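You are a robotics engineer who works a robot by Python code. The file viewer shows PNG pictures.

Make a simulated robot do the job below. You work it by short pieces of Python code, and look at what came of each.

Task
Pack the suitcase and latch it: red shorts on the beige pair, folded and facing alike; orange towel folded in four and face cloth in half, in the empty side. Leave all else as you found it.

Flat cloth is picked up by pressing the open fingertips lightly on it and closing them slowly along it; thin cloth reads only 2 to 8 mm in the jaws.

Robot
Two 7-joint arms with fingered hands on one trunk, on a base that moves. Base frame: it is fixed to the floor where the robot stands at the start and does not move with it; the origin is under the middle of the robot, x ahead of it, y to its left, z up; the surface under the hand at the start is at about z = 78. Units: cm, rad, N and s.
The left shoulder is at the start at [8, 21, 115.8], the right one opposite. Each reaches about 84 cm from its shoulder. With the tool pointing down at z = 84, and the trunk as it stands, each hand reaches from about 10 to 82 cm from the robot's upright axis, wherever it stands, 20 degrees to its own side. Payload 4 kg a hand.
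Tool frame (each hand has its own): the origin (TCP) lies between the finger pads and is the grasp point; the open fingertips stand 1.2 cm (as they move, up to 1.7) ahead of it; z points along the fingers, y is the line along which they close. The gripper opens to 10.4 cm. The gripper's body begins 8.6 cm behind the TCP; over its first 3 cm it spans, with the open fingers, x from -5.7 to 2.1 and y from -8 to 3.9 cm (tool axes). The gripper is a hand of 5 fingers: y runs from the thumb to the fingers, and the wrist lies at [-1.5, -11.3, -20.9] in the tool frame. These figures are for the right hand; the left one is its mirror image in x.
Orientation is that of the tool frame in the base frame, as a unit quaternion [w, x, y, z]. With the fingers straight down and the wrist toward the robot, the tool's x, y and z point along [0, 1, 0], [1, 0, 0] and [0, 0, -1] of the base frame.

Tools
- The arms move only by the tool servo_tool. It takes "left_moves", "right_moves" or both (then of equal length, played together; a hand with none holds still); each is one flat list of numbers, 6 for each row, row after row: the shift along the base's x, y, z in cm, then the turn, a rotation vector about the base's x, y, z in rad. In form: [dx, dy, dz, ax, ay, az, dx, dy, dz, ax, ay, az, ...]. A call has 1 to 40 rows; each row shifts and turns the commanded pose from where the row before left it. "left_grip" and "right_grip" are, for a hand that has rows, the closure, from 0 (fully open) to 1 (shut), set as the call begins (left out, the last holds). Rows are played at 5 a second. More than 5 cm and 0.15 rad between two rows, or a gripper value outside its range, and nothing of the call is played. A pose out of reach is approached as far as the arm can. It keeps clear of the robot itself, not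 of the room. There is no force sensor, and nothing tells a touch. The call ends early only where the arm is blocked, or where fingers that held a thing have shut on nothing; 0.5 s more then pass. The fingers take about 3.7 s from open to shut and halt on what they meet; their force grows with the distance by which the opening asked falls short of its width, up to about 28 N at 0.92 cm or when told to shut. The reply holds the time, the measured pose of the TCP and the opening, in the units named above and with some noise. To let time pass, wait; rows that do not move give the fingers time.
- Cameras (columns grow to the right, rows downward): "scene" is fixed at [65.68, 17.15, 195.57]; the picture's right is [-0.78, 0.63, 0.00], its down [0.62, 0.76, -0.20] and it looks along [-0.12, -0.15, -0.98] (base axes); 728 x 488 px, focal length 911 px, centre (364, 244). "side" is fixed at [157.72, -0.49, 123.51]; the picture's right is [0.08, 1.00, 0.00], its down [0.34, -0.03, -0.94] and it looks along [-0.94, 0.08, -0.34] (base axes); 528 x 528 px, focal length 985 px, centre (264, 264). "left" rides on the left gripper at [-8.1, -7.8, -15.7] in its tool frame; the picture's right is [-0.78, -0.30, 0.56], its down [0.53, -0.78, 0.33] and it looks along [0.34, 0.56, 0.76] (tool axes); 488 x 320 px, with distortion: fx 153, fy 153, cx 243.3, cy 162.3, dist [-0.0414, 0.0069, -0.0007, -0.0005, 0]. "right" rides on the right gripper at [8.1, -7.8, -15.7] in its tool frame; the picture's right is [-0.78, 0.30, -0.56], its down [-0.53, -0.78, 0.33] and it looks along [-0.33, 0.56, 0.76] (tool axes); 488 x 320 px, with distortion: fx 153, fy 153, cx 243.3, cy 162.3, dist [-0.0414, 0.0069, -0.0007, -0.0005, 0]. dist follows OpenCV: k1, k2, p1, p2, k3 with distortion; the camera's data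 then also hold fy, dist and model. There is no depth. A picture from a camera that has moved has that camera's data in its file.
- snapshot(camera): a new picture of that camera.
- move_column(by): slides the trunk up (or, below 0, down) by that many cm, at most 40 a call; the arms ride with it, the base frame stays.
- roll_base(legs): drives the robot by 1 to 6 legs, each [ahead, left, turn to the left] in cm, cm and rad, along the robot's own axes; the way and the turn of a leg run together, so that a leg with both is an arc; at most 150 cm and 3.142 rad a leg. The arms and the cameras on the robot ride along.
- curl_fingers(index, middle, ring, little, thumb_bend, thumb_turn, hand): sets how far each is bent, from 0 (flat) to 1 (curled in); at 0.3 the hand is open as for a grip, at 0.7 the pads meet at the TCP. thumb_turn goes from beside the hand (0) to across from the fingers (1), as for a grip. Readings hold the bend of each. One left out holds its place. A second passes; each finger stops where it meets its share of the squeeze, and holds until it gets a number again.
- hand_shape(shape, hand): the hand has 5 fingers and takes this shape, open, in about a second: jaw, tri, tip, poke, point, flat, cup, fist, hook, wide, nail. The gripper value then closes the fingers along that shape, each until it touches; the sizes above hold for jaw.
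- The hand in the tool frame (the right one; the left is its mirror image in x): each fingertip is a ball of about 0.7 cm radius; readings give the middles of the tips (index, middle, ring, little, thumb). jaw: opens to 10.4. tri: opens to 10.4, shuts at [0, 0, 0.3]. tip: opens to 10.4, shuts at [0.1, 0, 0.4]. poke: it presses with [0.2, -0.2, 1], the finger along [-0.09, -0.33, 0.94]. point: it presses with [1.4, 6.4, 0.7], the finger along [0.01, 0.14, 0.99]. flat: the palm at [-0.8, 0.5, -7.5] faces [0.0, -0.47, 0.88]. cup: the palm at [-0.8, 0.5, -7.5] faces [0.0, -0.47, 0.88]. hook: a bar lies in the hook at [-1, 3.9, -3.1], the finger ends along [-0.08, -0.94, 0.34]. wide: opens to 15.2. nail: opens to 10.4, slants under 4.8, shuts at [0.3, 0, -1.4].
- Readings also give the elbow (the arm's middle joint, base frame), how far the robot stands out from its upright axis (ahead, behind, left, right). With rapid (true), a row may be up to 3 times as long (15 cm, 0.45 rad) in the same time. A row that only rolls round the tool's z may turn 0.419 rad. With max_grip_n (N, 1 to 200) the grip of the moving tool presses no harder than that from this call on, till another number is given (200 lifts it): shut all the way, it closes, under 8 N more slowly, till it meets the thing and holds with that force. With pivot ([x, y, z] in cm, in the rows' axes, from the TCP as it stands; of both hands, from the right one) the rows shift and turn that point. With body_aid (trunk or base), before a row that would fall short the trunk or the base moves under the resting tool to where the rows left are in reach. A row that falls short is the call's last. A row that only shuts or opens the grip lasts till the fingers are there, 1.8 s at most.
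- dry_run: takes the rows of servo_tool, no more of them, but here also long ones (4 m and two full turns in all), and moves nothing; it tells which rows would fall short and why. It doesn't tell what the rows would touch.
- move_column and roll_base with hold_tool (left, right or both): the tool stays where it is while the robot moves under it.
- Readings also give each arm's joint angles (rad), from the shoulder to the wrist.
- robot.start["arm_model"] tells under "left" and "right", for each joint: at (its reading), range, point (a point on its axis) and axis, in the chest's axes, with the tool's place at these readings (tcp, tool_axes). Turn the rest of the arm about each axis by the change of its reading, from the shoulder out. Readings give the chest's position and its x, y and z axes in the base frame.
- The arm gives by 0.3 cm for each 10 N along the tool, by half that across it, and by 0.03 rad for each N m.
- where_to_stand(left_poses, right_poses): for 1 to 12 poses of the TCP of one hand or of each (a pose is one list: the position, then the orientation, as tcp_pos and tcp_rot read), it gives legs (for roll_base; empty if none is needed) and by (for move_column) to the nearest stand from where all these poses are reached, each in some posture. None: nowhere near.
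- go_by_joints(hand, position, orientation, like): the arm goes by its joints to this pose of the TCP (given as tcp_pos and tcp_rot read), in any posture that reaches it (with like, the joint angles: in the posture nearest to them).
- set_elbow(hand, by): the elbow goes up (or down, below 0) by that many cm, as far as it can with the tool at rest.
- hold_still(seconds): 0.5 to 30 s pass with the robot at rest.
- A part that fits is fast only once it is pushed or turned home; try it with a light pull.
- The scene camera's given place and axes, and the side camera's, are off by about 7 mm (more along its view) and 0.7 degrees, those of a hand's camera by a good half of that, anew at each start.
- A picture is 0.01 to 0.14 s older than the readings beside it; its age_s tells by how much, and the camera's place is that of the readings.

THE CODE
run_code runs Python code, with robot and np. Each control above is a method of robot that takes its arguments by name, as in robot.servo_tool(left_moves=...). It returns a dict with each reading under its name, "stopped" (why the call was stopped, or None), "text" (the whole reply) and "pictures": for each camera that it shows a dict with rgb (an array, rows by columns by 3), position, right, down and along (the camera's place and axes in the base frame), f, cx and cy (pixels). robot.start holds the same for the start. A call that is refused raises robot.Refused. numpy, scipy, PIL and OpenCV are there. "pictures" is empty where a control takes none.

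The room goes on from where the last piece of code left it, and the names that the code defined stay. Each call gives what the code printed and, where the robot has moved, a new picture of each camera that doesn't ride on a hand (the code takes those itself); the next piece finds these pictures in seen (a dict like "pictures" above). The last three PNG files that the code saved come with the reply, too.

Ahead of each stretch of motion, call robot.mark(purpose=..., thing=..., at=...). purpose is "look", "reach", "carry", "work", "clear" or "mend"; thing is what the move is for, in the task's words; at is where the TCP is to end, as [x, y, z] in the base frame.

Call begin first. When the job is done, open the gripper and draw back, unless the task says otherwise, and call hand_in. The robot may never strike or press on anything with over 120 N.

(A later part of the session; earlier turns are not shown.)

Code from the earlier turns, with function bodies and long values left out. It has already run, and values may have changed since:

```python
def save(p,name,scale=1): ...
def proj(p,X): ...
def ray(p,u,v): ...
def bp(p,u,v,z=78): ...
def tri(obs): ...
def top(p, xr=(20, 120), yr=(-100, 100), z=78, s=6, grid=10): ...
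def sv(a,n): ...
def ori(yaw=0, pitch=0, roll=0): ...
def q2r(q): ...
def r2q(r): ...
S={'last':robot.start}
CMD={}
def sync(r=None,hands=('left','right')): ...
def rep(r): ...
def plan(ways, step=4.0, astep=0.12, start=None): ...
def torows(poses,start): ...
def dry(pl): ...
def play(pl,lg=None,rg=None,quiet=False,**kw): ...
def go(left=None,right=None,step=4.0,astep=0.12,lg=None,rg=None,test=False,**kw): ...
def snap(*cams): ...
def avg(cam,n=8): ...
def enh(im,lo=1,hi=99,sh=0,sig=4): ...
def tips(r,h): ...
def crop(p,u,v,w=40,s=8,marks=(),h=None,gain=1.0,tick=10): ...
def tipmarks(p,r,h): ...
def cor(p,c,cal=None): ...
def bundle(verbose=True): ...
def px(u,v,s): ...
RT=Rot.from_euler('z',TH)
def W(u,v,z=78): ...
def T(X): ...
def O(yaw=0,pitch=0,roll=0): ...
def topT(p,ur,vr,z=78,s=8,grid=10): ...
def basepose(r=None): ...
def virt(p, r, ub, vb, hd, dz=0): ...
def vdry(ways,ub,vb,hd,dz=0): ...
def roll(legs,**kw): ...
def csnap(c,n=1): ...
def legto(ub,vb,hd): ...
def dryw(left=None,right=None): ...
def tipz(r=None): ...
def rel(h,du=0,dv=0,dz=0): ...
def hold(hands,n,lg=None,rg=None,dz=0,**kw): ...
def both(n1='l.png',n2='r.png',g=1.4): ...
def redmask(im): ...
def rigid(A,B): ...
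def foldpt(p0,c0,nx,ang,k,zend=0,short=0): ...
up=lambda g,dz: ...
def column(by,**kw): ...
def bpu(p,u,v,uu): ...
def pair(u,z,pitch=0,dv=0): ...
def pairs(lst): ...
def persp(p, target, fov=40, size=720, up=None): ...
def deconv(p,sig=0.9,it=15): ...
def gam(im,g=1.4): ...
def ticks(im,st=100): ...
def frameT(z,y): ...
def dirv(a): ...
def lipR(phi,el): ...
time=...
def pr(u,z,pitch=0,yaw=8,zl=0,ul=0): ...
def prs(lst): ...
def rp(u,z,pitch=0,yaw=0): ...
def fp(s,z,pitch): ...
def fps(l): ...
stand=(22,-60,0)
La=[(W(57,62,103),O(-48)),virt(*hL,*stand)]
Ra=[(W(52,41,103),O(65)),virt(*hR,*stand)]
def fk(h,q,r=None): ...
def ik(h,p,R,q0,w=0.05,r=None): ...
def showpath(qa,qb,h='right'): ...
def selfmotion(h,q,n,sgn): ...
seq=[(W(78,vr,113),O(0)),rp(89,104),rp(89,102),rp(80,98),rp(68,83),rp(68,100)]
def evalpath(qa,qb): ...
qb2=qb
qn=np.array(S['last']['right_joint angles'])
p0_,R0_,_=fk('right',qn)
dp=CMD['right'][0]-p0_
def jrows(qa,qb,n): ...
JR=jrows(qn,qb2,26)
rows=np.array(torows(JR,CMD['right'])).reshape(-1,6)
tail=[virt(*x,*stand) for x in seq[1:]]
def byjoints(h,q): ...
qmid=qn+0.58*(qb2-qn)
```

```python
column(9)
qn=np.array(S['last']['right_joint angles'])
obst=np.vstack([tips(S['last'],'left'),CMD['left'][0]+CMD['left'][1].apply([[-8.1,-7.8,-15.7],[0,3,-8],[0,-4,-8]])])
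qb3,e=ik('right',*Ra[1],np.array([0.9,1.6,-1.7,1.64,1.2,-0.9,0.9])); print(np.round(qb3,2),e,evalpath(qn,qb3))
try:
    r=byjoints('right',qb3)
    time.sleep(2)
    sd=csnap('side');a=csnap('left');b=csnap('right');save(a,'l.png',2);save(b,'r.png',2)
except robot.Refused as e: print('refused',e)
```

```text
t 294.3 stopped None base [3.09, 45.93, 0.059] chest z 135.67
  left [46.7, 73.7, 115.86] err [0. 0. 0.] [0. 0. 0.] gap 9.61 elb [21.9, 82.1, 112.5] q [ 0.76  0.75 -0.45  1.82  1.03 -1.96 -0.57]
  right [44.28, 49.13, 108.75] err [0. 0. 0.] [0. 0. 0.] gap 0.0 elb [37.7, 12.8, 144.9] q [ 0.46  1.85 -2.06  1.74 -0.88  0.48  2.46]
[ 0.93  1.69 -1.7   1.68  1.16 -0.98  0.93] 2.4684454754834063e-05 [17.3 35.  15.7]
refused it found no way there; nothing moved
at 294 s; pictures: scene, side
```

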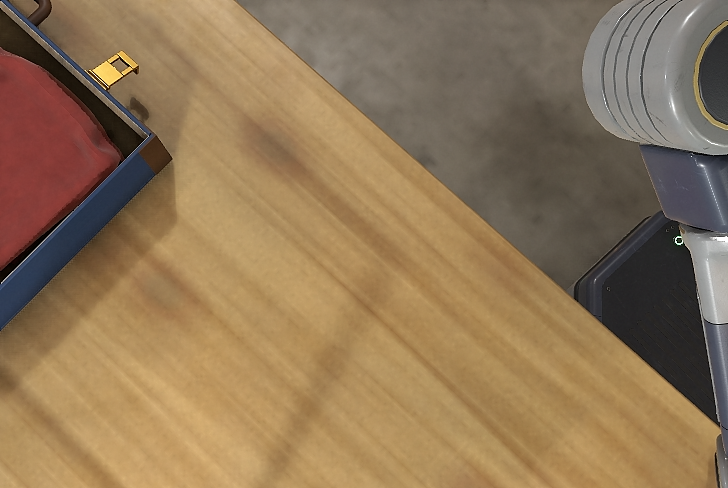

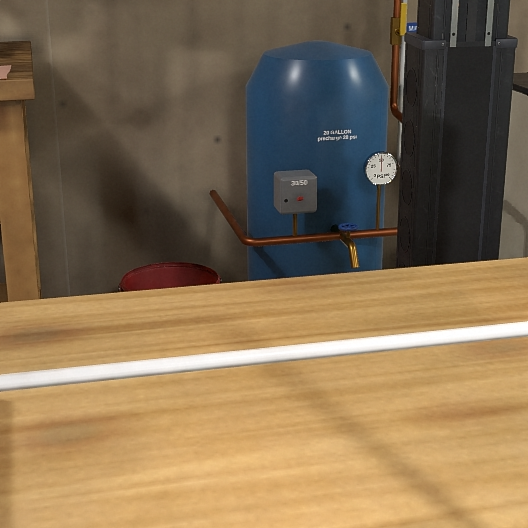

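```python
p0_,R0_,_=fk('right',qn); dp=CMD['right'][0]-p0_
def jpath(qs,ns):
    out=[]
    for k,(qa,qb,n) in enumerate(zip(qs[:-1],qs[1:],ns)):
        for t in np.linspace(0,1,n+1)[1:]:
            p,R,_=fk('right',qa+(qb-qa)*t); out.append((p+(dp*(1-t) if k==0 else 0),R))
    return out
def quiet_dry(poses):
    r=robot.dry_run(right_moves=torows(poses,CMD['right'])); t=r['text'].split('\n')[0]; return 'every row is in reach' in t,t[:110]
tail=[virt(*x,*stand) for x in seq[1:]]
res_=[]
for d6,d5,d1 in [(-0.7,0,0),(-0.8,0,0.15),(-0.7,0.5,0.15),(-0.7,1.0,0.15),(-0.7,1.5,0.2),(-0.9,0.5,0.2),(-0.5,1.5,0.2)]:
    qa=qn+np.array([d1,0,0,0,d5,d6,-d5]); P_=jpath([qn,qa,qb3],[9,16])
    tilt=max(np.degrees(np.arccos(-p[1].apply([0,0,1])[2])) for p in P_)
    clr=min(np.linalg.norm(obst-(p[0]+p[1].apply(o)),axis=1).min() for p in P_ for o in([0,0,0],[0,4,-7],[-5,3,-5],[8.1,-7.8,-15.7]))
    ok,t=quiet_dry(P_+tail); res_.append((ok,P_)); print((d6,d5,d1),ok,round(tilt),round(clr,1),t)
for z,u,v in [(104,48,37),(104,45,30),(106,55,25)]:
    pl=plan({'right':[(W(u,v,z),O(80)),(W(u,v,z),O(-5)),Ra[1]]},step=3,astep=0.12)['right']
    ok,t=quiet_dry(pl+tail); res_.append((ok,pl)); print((z,u,v),ok,t)
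```

```text
(-0.7, 0, 0) True 43 13.2 every row is in reach
(-0.8, 0, 0.15) False 46 15.8 right hand would fall short: row 17, 18, 19, 20, 21, 22, 23, 24, 25, 26, 27, 28, 29, 30 (row 17: joint 5, 7 at
(-0.7, 0.5, 0.15) False 37 15.8 right hand would fall short: row 18, 19, 20, 21, 22, 23, 24, 25, 26, 27, 28, 29, 30 (row 18: joint 5, 7 at its
(-0.7, 1.0, 0.15) False 30 15.7 right hand would fall short: row 19, 20, 21, 22, 23, 24, 25, 26, 27, 28, 29, 30 (row 19: joint 5, 7 at its end
(-0.7, 1.5, 0.2) False 26 15.9 right hand would fall short: row 20, 21, 22, 23, 24, 25, 26, 27, 28, 29, 30 (row 20: joint 5, 7 at its end (1 
(-0.9, 0.5, 0.2) False 42 15.9 right hand would fall short: row 16, 17, 18, 19, 20, 21, 22, 23, 24, 25, 26, 27, 28, 29, 30 (row 16: joint 5, 
(-0.5, 1.5, 0.2) False 26 16.1 right hand would fall short: row 21, 22, 23, 24, 25, 26, 27, 28, 29, 30 (row 21: joint 5, 7 at its end (1 is a
(104, 48, 37) False right hand would fall short: row 11, 12, 13, 14, 15, 16, 17, 18, 19, 20, 21, 22, 23, 24, 25, 26, 27, 28, 29, 3
(104, 45, 30) False right hand would fall short: row 15, 16, 17, 18, 19, 20, 21, 22, 23, 24, 25, 26, 27, 28, 29, 30, 31, 32 (row 1
(106, 55, 25) False right hand would fall short: row 17, 18, 19, 20, 21, 22, 23, 24, 25, 26, 27, 28, 29 (row 17: joint 5, 7 at its
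at 297 s; pictures: scene, side
```

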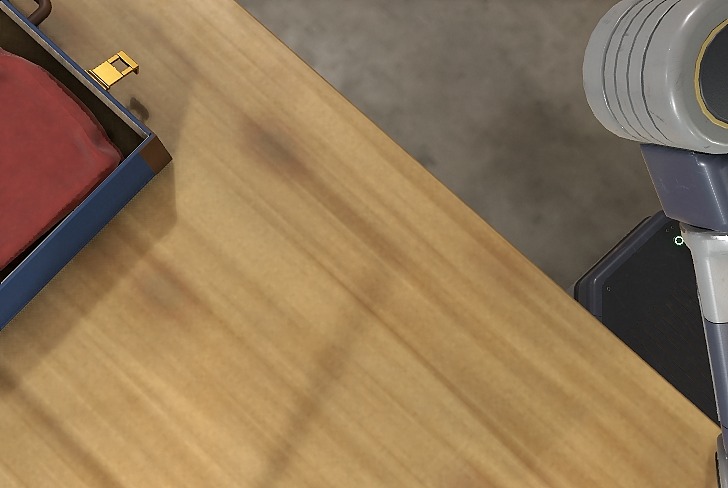

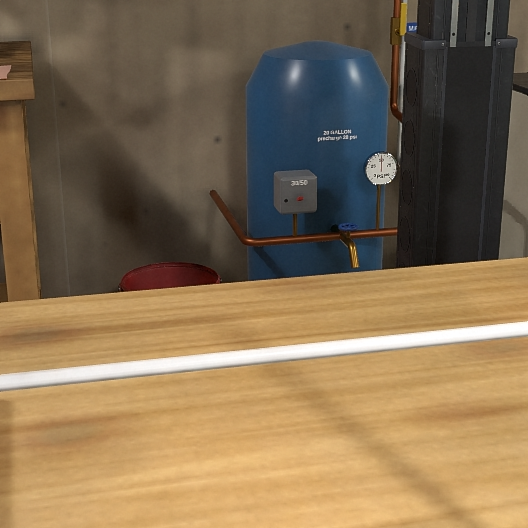

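```python
import inspect
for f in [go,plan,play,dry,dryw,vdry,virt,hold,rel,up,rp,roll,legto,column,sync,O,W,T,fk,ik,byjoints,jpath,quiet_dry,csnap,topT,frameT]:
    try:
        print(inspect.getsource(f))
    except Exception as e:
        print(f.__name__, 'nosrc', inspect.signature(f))
print(len(res_), len(res_[0][1]))
print(S['last'].keys())
```

```text
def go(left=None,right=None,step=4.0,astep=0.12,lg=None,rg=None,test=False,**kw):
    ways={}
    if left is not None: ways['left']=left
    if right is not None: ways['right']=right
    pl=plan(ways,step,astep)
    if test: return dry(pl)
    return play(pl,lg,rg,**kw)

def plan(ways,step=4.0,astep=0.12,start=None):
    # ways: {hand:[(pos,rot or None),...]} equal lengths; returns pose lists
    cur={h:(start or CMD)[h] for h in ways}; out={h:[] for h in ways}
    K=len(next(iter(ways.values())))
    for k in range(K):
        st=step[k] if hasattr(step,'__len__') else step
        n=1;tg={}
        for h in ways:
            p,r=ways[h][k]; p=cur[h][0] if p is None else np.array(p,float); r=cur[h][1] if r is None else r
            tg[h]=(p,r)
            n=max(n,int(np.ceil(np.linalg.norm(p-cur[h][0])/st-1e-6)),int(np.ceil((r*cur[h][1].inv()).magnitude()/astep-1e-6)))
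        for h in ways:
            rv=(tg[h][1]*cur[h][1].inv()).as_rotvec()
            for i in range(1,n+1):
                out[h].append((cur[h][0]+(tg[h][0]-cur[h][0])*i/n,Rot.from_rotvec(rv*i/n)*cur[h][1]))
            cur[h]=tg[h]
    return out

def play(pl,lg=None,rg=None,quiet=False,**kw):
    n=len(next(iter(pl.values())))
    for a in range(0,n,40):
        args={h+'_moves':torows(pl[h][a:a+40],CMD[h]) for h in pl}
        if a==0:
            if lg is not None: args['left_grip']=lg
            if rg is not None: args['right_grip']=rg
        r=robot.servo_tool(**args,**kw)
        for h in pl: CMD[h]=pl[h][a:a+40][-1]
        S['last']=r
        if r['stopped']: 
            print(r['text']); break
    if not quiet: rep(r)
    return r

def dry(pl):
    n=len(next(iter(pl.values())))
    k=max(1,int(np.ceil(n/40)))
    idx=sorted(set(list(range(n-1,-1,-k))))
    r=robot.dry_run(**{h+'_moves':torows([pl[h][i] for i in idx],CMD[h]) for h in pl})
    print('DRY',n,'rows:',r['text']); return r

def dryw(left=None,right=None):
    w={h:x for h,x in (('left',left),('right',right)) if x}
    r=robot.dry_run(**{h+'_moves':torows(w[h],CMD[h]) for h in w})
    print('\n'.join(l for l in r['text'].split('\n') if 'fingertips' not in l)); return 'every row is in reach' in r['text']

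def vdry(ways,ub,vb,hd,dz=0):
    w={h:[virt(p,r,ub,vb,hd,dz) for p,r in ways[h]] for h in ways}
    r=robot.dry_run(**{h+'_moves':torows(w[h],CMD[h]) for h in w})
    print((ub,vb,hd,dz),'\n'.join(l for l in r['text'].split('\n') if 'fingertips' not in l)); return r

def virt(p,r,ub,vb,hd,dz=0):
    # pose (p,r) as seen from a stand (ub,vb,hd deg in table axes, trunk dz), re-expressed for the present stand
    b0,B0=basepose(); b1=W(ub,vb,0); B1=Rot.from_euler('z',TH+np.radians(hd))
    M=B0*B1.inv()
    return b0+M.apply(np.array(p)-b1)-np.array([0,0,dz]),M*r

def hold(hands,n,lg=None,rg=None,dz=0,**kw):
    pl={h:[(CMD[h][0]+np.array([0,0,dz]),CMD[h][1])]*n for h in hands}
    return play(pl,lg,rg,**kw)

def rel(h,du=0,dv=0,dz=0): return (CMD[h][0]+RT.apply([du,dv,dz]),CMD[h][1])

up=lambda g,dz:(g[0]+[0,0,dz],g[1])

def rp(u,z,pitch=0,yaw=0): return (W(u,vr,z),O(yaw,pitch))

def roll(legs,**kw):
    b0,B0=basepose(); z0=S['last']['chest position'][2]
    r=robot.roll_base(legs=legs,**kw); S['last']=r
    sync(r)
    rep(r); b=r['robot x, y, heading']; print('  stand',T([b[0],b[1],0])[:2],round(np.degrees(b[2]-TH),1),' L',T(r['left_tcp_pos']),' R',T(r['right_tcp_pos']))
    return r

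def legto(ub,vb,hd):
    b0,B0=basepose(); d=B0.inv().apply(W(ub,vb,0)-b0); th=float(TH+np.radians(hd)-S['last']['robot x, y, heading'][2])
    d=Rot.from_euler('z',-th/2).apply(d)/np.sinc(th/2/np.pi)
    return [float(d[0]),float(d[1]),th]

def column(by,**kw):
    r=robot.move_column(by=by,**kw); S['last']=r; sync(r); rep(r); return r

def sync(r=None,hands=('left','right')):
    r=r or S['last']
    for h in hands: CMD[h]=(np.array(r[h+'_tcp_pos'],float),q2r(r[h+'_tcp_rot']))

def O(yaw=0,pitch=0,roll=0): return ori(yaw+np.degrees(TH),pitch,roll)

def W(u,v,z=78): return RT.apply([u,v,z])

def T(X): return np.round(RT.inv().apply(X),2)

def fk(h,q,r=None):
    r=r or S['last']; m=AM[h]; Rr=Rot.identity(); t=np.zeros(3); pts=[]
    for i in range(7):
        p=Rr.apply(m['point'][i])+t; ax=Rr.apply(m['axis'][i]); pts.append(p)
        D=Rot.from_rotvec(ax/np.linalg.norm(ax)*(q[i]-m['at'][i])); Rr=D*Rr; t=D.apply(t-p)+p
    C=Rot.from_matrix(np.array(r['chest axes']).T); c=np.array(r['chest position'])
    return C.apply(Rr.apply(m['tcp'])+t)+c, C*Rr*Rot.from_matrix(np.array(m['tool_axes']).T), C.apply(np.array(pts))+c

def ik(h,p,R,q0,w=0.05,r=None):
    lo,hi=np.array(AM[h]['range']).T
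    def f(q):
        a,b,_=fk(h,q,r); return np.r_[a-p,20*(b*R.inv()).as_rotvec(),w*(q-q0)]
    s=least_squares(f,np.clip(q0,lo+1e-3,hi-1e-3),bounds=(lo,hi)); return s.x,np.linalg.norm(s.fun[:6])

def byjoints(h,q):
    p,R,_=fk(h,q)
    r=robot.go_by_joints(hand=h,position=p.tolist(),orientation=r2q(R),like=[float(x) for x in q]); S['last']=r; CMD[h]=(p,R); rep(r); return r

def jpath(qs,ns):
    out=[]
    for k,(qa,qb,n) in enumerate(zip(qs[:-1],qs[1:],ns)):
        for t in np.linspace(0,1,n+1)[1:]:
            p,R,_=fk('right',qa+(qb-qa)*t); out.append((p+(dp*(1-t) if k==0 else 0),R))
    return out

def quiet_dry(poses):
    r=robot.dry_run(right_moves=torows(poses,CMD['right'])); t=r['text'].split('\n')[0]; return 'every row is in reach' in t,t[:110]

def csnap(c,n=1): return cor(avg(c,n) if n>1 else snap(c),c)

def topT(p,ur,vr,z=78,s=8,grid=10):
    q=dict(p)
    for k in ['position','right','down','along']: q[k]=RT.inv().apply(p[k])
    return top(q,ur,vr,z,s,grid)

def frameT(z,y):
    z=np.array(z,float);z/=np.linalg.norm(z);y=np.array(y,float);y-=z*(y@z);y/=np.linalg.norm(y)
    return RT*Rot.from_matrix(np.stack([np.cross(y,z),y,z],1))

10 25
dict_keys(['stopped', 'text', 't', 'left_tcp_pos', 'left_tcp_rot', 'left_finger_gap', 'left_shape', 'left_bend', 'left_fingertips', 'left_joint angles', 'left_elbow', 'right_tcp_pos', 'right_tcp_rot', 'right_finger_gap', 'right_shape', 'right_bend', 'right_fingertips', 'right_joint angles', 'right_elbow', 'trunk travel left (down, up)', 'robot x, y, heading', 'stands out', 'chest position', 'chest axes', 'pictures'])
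at 297 s; pictures: none, as the robot has not moved
```

```python
P=res_[0][1]
print(quiet_dry(P))
for i,(p,R) in enumerate(P):
    print(i,T(p),np.round(RT.inv().apply(R.apply([0,0,1])),2),np.round(RT.inv().apply(R.apply([0,1,0])),2))
print(S['last']['right_finger_gap'],S['last']['text'])
a=csnap('scene');b=csnap('side');save(a,'s1',1.5);save(b,'s2',1.5)
```

```text
(True, 'every row is in reach')
0 [ 52.32  43.18 109.45] [ 0.05  0.06 -1.  ] [0.2  0.98 0.06]
1 [ 53.65  44.15 110.27] [ 0.1   0.11 -0.99] [0.22 0.97 0.13]
2 [ 54.97  45.03 111.21] [ 0.15  0.15 -0.98] [0.25 0.95 0.19]
3 [ 56.27  45.82 112.25] [ 0.2   0.2  -0.96] [0.26 0.93 0.25]
4 [ 57.53  46.51 113.4 ] [ 0.26  0.24 -0.94] [0.28 0.91 0.31]
5 [ 58.76  47.11 114.64] [ 0.31  0.28 -0.91] [0.29 0.88 0.37]
6 [ 59.93  47.6  115.98] [ 0.36  0.32 -0.88] [0.29 0.85 0.43]
7 [ 61.06  47.98 117.39] [ 0.42  0.35 -0.84] [0.3  0.82 0.49]
8 [ 62.12  48.26 118.88] [ 0.47  0.38 -0.8 ] [0.29 0.78 0.55]
9 [ 63.92  47.08 120.22] [ 0.51  0.38 -0.77] [0.35 0.73 0.59]
10 [ 65.73  45.53 121.38] [ 0.55  0.37 -0.75] [0.41 0.67 0.63]
11 [ 67.48  43.62 122.3 ] [ 0.58  0.35 -0.74] [0.46 0.6  0.65]
12 [ 69.08  41.4  122.96] [ 0.61  0.31 -0.73] [0.52 0.53 0.67]
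13 [ 70.48  38.93 123.32] [ 0.63  0.26 -0.73] [0.58 0.47 0.67]
14 [ 71.61  36.27 123.38] [ 0.64  0.21 -0.74] [0.64 0.4  0.66]
15 [ 72.41  33.52 123.13] [ 0.63  0.15 -0.76] [0.69 0.33 0.64]
16 [ 72.84  30.75 122.59] [ 0.61  0.1  -0.78] [0.75 0.26 0.61]
17 [ 72.89  28.06 121.8 ] [ 0.58  0.05 -0.82] [0.8  0.19 0.57]
18 [ 72.55  25.53 120.8 ] [ 0.52  0.   -0.85] [0.84 0.13 0.52]
19 [ 71.81  23.24 119.65] [ 0.46 -0.03 -0.89] [0.89 0.07 0.46]
20 [ 70.72  21.26 118.4 ] [ 0.38 -0.05 -0.92] [0.93 0.01 0.38]
21 [ 69.29  19.64 117.14] [ 0.29 -0.06 -0.95] [ 0.96 -0.03  0.29]
22 [ 67.58  18.41 115.94] [ 0.2  -0.05 -0.98] [ 0.98 -0.06  0.2 ]
23 [ 65.65  17.59 114.87] [ 0.1  -0.03 -0.99] [ 0.99 -0.08  0.1 ]
24 [ 63.54  17.17 114.  ] [-0.  0. -1.] [ 1.   -0.09 -0.  ]
0.0 t: 294.3
left_tcp_pos: [46.7, 73.7, 115.86]
left_tcp_rot: [0.0, 0.929, 0.371, 0.002]
left_finger_gap: 9.61
left_shape: jaw
left_bend: [0.31, 0.3, 0.3, 0.3, 0.34, 0.97]
left_fingertips: [[-0.56, 5.86, 0.22], [1.13, 6.02, 0.42], [2.73, 5.98, 0.13], [4.27, 5.69, -1.85], [0.02, -6.02, 0.11]]
left_joint angles: [0.764, 0.752, -0.449, 1.817, 1.026, -1.96, -0.574]
left_elbow: [21.9, 82.1, 112.5]
right_tcp_pos: [44.28, 49.13, 108.75]
right_tcp_rot: [-0.002, 0.013, 1.0, 0.001]
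right_finger_gap: 0.0
right_shape: jaw
right_bend: [0.67, 0.71, 0.71, 0.72, 0.66, 1.0]
right_fingertips: [[0.61, 0.46, 0.48], [-0.74, 0.34, 0.36], [-2.77, 0.08, -0.04], [-4.18, 0.18, -1.22], [0.19, -1.24, 0.3]]
right_joint angles: [0.463, 1.852, -2.061, 1.737, -0.883, 0.478, 2.456]
right_elbow: [37.7, 12.8, 144.9]
trunk travel left (down, up): [-73.2, 10.8]
robot x, y, heading: [3.09, 45.93, 0.059]
stands out: [53.0, 27.0, 41.0, 43.0]
chest position: [3.22, 46.06, 135.67]
chest axes: [[0.9981, 0.0614, -0.0027], [-0.0614, 0.9981, -0.0004], [0.0027, 0.0006, 1.0]]
Traceback (most recent call last):
  File "code88", line 6, in <module>
    a=csnap('scene');b=csnap('side');save(a,'s1',1.5);save(b,'s2',1.5)
                                     ~~~~^^^^^^^^^^^^
  File "code1", line 7, in save
    im.save(name)
    ~~~~~~~^^^^^^
ValueError: unknown file extension:
at 300 s; pictures: scene, side
```

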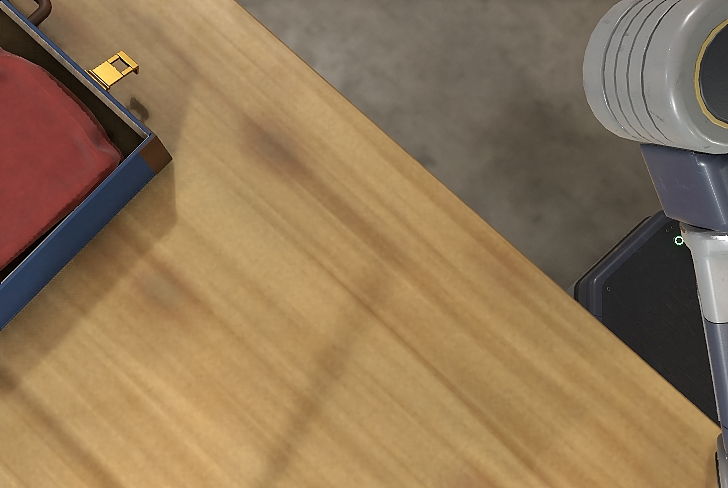

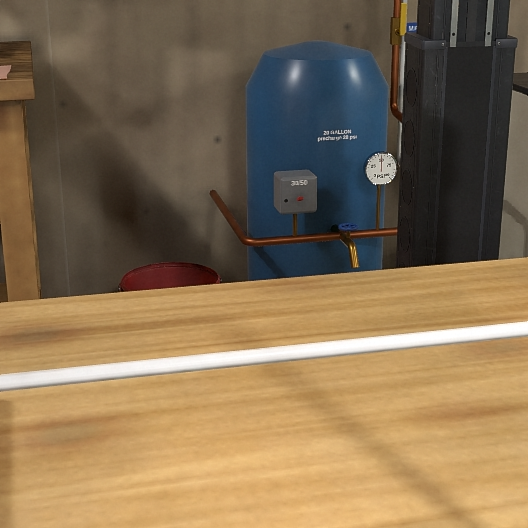

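```python
a=csnap('left',2);b=csnap('right',2);save(a,'s1.png',2);save(b,'s2.png',2)
```

```text
at 302 s; pictures: s1.png, s2.png
```

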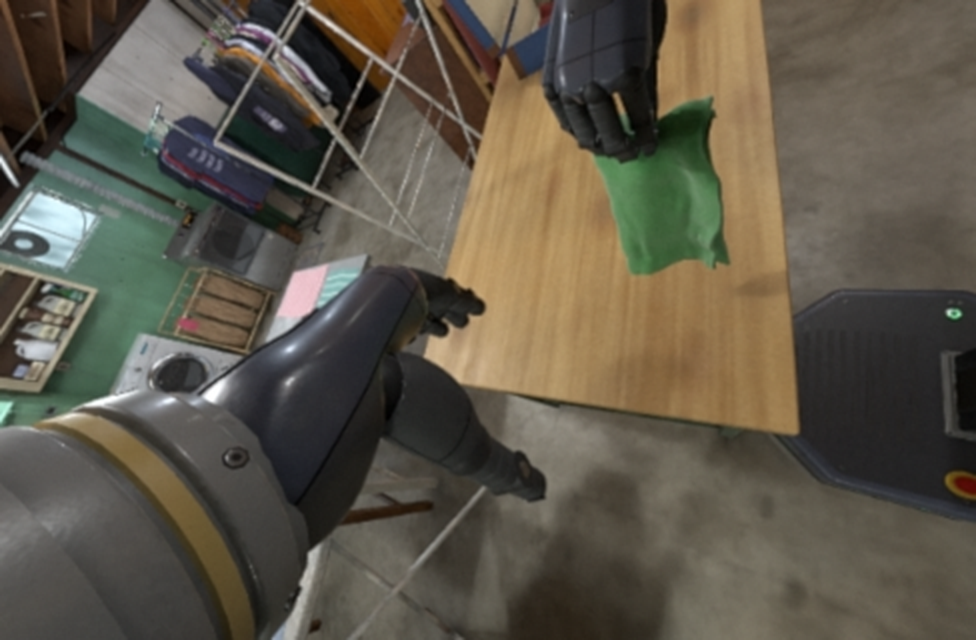

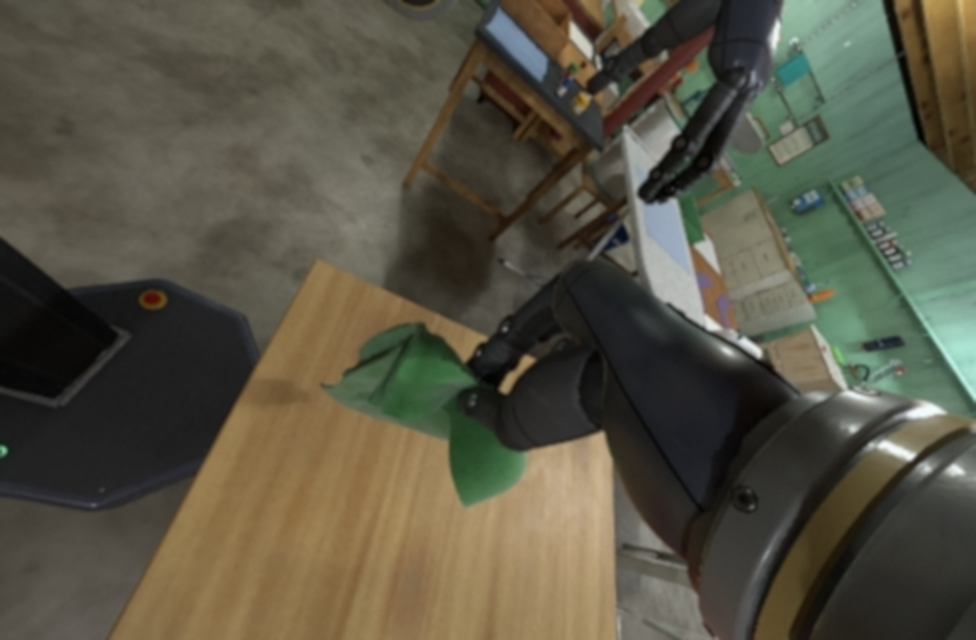

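```python
robot.mark(purpose='carry',thing='face cloth',at=[float(x) for x in W(78,-83,114)])
r=play({'right':P[:10]})
print(r['right_joint angles'])
if not r['stopped'] and r['right_joint angles'][5]<0:
    r=play({'right':P[10:]})
    print(r['right_joint angles'],T(r['right_tcp_pos']),r['right_finger_gap'])
a=csnap('left',1);b=csnap('right',1);save(a,'s1.png',2);save(b,'s2.png',2)
```

```text
t 305.1 stopped None base [3.09, 45.93, 0.059] chest z 135.69
  left [46.68, 73.7, 115.95] err [-0.02  0.    0.09] [0. 0. 0.] gap 9.61 elb [21.9, 82.1, 112.6] q [ 0.76  0.75 -0.45  1.82  1.03 -1.96 -0.57]
  right [56.31, 55.95, 120.33] err [-0.05  0.04  0.11] [-0.003 -0.004 -0.001] gap 0.0 elb [37.3, 12.6, 146.0] q [ 0.48  1.89 -2.08  1.75 -0.78 -0.31  2.42]
[0.475, 1.887, -2.075, 1.751, -0.775, -0.307, 2.419]
t 308.7 stopped None base [3.09, 45.93, 0.059] chest z 135.69
  left [46.66, 73.6, 115.98] err [-0.04 -0.1   0.12] [0. 0. 0.] gap 9.61 elb [22.0, 82.1, 112.6] q [ 0.76  0.75 -0.45  1.82  1.03 -1.96 -0.57]
  right [60.31, 26.21, 114.14] err [-0.04 -0.06  0.14] [-0.003 -0.     0.   ] gap 0.0 elb [29.6, 1.6, 141.0] q [ 0.93  1.74 -1.74  1.7   1.19 -0.95  0.95]
[0.934, 1.737, -1.738, 1.698, 1.192, -0.948, 0.953] [ 63.49  17.12 114.14] 0.0
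at 309 s; pictures: scene, side, s1.png, s2.png
```

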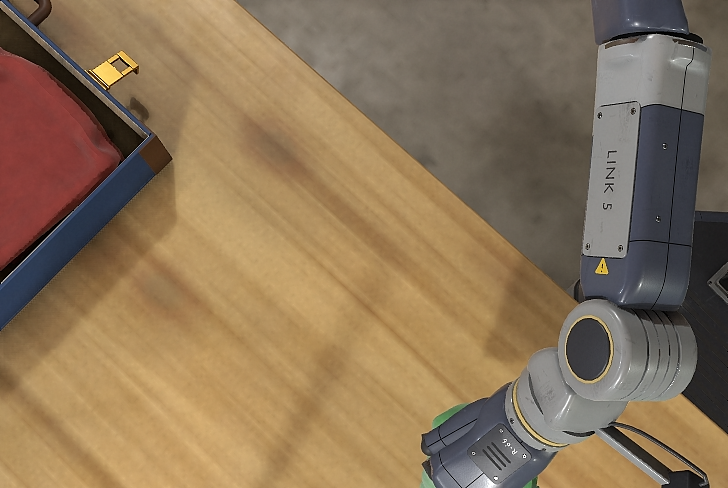

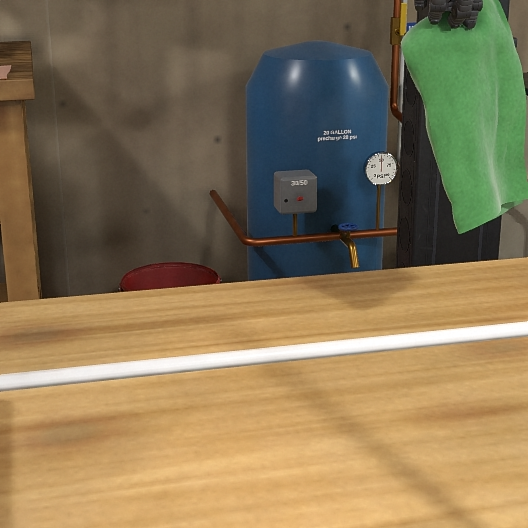

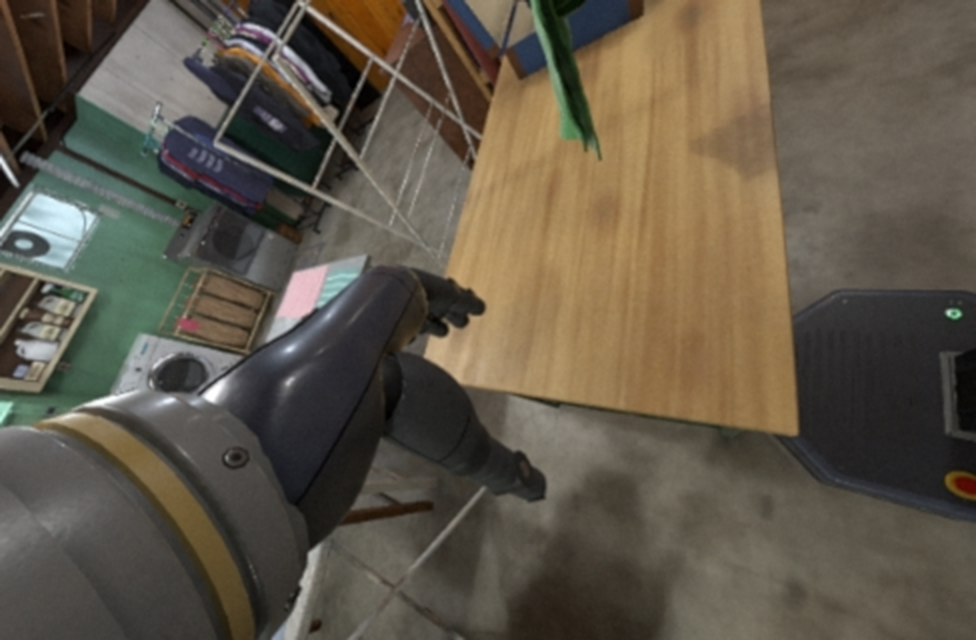

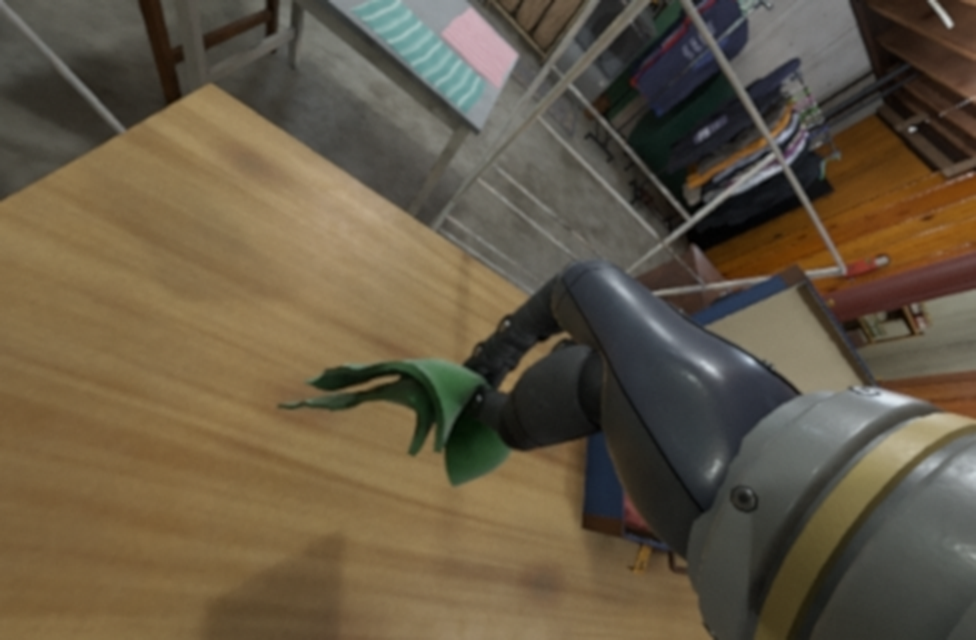

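```python
s=csnap('side',2); b=csnap('right',3); a=csnap('left',3)
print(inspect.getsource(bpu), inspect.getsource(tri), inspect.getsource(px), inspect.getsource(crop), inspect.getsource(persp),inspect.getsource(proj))
for uv in [(458,232),(527,198),(405,45),(450,25),(527,50)]:
    print(uv,bpu(s,*uv,64))
for i,(p,R) in enumerate(seq): print(T(p))
print(legto(22,-60,0))
```

```text
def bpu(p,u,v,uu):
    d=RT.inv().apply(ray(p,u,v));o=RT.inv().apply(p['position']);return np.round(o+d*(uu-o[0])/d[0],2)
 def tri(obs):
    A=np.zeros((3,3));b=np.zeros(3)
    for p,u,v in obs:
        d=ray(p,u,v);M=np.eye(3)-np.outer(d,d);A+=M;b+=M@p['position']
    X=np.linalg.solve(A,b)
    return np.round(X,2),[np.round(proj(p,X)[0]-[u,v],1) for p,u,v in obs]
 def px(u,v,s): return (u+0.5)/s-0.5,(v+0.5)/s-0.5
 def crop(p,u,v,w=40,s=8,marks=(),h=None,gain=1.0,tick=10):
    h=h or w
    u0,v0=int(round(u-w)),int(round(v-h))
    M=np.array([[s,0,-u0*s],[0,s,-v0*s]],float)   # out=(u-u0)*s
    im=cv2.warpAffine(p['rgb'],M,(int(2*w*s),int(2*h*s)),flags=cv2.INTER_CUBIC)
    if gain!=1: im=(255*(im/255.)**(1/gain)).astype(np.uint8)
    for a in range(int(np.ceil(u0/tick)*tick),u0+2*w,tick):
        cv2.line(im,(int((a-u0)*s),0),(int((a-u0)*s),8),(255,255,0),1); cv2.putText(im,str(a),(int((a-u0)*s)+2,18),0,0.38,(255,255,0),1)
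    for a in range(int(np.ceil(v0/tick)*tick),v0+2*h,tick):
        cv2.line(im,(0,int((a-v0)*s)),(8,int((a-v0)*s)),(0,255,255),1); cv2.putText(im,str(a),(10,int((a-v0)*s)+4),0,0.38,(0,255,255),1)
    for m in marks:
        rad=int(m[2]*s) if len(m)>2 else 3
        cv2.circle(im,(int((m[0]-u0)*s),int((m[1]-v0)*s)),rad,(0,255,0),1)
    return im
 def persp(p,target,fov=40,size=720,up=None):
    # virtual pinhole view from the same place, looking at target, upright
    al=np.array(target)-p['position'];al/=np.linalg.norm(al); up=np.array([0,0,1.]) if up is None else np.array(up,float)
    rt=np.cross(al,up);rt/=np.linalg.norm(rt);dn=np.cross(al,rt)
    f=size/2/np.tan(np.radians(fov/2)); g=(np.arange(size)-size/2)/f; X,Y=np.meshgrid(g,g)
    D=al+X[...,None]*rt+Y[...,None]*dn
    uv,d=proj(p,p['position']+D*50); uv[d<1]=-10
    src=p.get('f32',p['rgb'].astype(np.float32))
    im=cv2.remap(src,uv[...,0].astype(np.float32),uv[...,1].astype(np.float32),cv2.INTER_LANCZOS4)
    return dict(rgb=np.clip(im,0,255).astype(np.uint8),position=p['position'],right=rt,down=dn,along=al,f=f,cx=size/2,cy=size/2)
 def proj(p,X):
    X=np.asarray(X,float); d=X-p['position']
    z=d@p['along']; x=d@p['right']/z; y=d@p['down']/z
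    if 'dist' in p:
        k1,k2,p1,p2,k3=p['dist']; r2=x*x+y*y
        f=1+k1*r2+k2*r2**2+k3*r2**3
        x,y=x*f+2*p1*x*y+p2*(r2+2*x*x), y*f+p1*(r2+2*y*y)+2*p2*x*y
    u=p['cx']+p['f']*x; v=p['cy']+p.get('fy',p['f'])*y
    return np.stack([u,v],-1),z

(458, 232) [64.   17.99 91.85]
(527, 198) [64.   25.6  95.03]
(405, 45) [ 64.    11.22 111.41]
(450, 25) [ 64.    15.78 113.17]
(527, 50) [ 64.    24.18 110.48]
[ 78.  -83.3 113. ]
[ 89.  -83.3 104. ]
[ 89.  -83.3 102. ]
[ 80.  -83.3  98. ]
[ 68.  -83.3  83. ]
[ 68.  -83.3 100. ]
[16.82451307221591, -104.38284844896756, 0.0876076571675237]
at 312 s; pictures: none, as the robot has not moved
```

```python
pb=persp(b,W(64,19,104),70,800); pa=persp(a,W(64,20,100),36,800)
sv(ticks(pb['rgb']) if False else pb['rgb'],'s1.png'); sv(pa['rgb'],'s2.png')
sv(crop(s,460,130,70,4,h=130),'s3.png')
print(T(a['position']),T(b['position']))
```

```text
[ 45.93  67.84 131.72] [ 56.57  25.4  129.25]
at 312 s; pictures: s1.png, s2.png, s3.png
```

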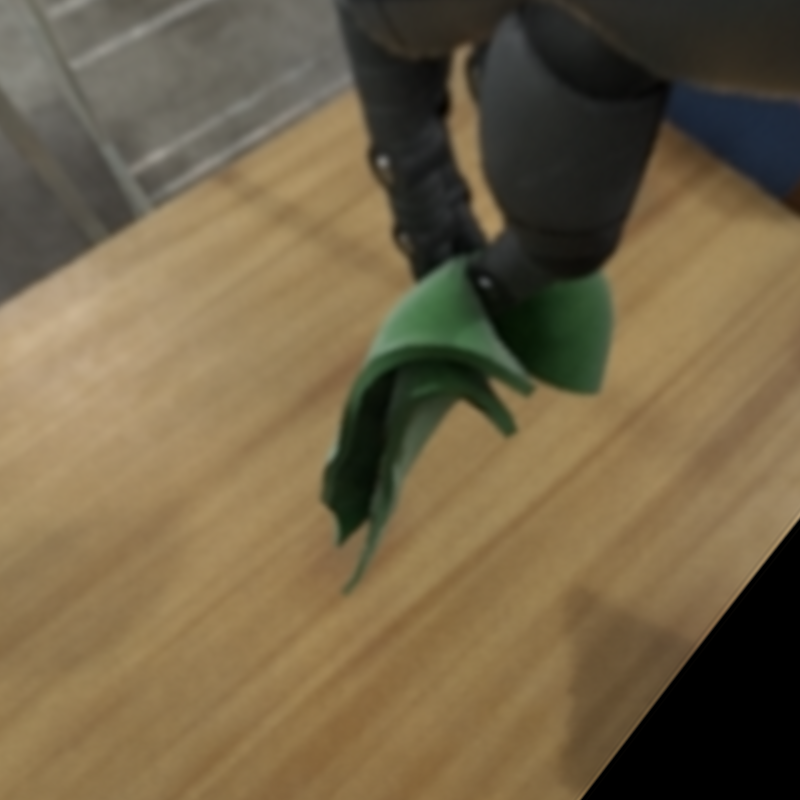

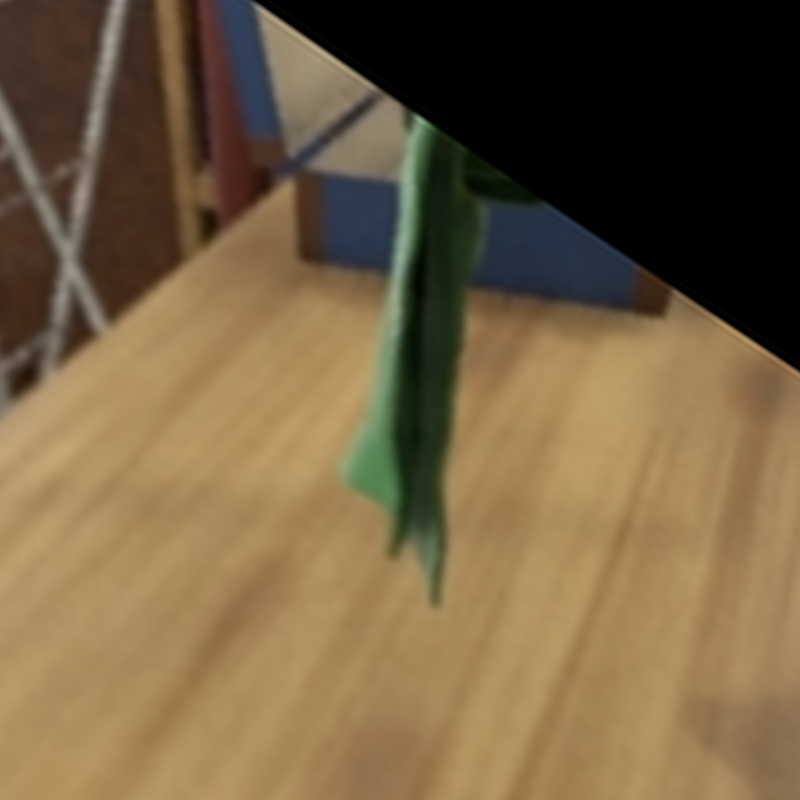

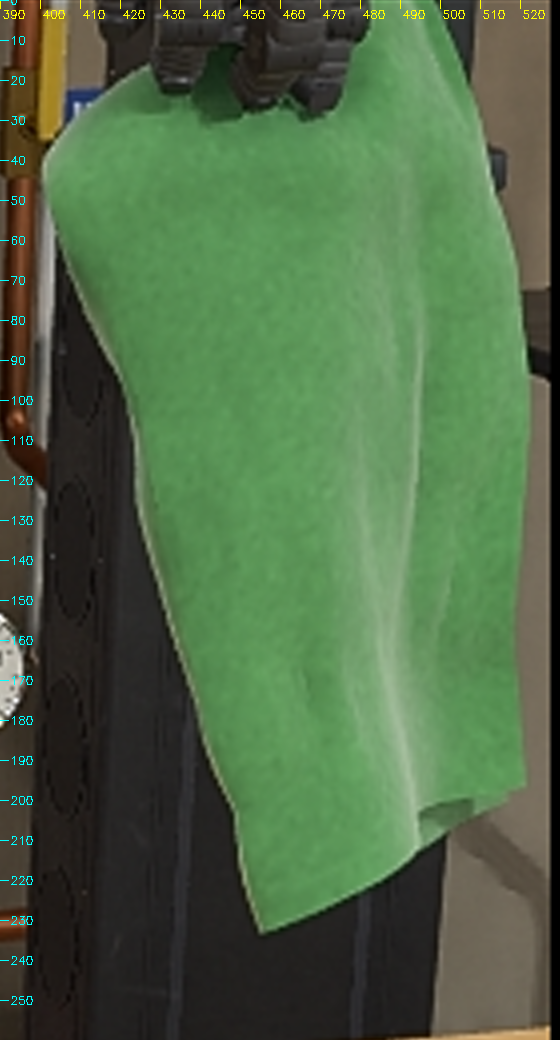

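```python
for nm,obs in dict(fold=[(s,455,233),(pa,343,478)],free1=[(s,521,197),(pa,393,558),(pb,340,545)],free2=[(pa,437,605),(pb,346,593)]).items():
    X,e=tri(obs); print(nm,T(X),e, np.round(proj(s,X)[0]))
print(T(CMD['right'][0]))
```

```text
fold [68.12 16.48 92.63] [array([6. , 4.9]), array([  9.8, -10. ])] [461. 238.]
free1 [62.26 25.52 94.72] [array([-2.6, -0.5]), array([0.3, 1.7]), array([-4.4, -0. ])] [518. 197.]
free2 [59.74 26.75 93.73] [array([-2.4, -0.4]), array([1.5, 1.2])] [517. 198.]
[ 63.54  17.17 114.  ]
at 312 s; pictures: none, as the robot has not moved
```

```python
robot.mark(purpose='carry',thing='face cloth',at=[float(x) for x in W(78,-83,114)])
r=roll([legto(22,-60,0)])
a=csnap('left',3);b=csnap('right',3);save(a,'s1.png',2);save(b,'s2.png',2)
```

```text
t 318.5 stopped None base [30.62, -56.4, 0.152] chest z 135.96
  left [71.94, -25.43, 116.04] err [0. 0. 0.] [0. 0. 0.] gap 9.61 elb [46.5, -19.1, 112.7] q [ 0.76  0.74 -0.45  1.82  1.02 -1.96 -0.58]
  right [89.64, -71.45, 114.14] err [0. 0. 0.] [0. 0. 0.] gap 0.0 elb [61.3, -99.0, 138.4] q [ 0.95  1.64 -1.66  1.7   1.13 -1.03  0.92]
  stand [ 22.05 -60.27] 0.3  L [ 67.45 -35.67 116.04]  R [ 78.24 -83.78 114.14]
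at 319 s; pictures: scene, side, s1.png, s2.png
```

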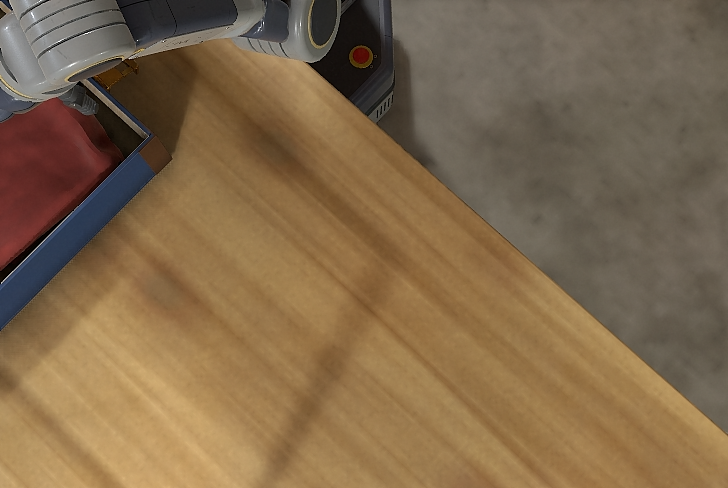

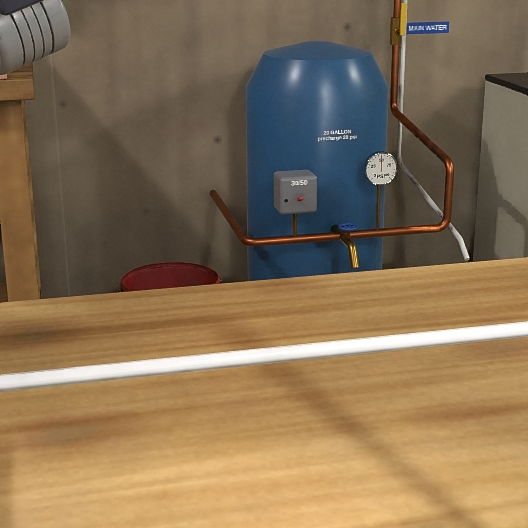

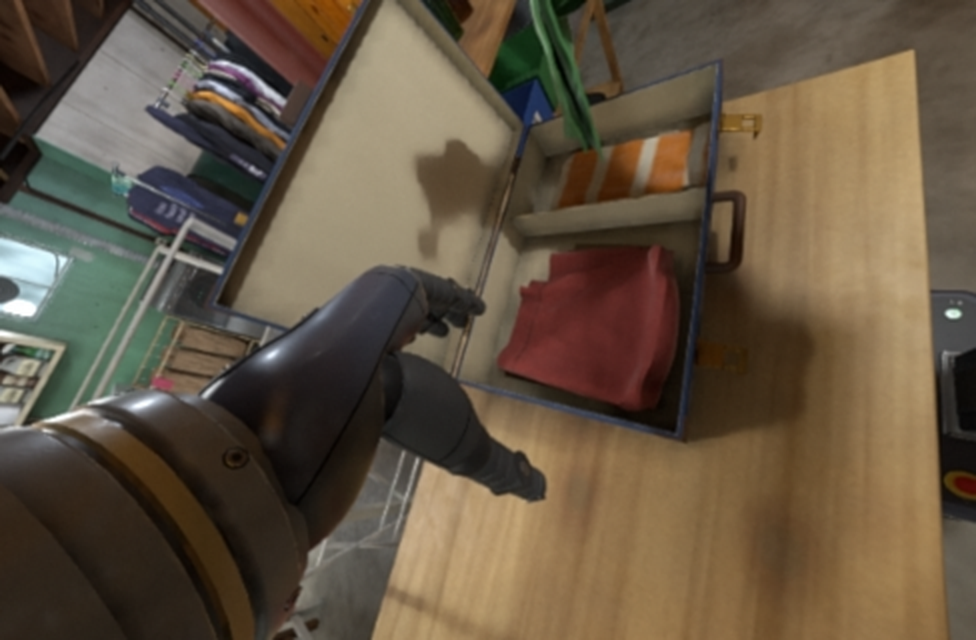

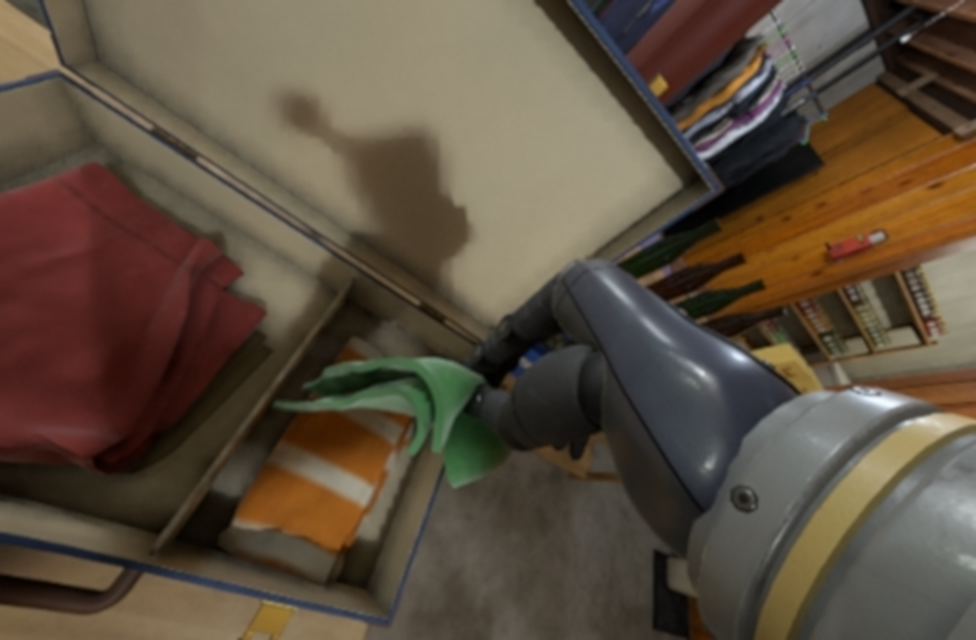

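```python
LID_A,LID_B=a,b
def rq(u,v,z,yaw=-16,pitch=0,rl=0): return (W(u,v,z),O(yaw,pitch,rl))
w1=[rq(85,-86.5,110,-12),rq(87.5,-87.3,105,-18),rq(87,-87.3,102,-18),rq(81,-86.6,98.5,-18)]
w2=[rq(73,-85.4,93,-17),rq(66.8,-84.5,88,-15),rq(67.5,-84.3,83.4,-15)]
ok=dryw(right=w1+w2)
if ok:
    robot.mark(purpose='carry',thing='face cloth',at=[float(x) for x in w2[-1][0]])
    r=go(right=w1,step=[3,2.5,2,2])
    a=csnap('left',2);b=csnap('right',2);save(a,'s1.png',2);save(b,'s2.png',2)
    sv(persp(a,W(82,-84,88),40,800)['rgb'],'s3.png')
```

```text
every row is in reach
t 324.9 stopped None base [30.61, -56.37, 0.152] chest z 135.93
  left [71.95, -25.22, 115.98] err [ 0.01  0.21 -0.06] [-0.001  0.002  0.   ] gap 9.61 elb [46.5, -19.1, 112.7] q [ 0.76  0.74 -0.45  1.82  1.02 -1.96 -0.58]
  right [92.8, -73.67, 98.47] err [ 0.02  0.17 -0.03] [0.002 0.001 0.002] gap 0.0 elb [63.6, -95.8, 129.3] q [ 0.82  1.33 -1.89  1.43  0.69 -0.96  1.33]
at 325 s; pictures: scene, side, s1.png, s2.png, s3.png
```

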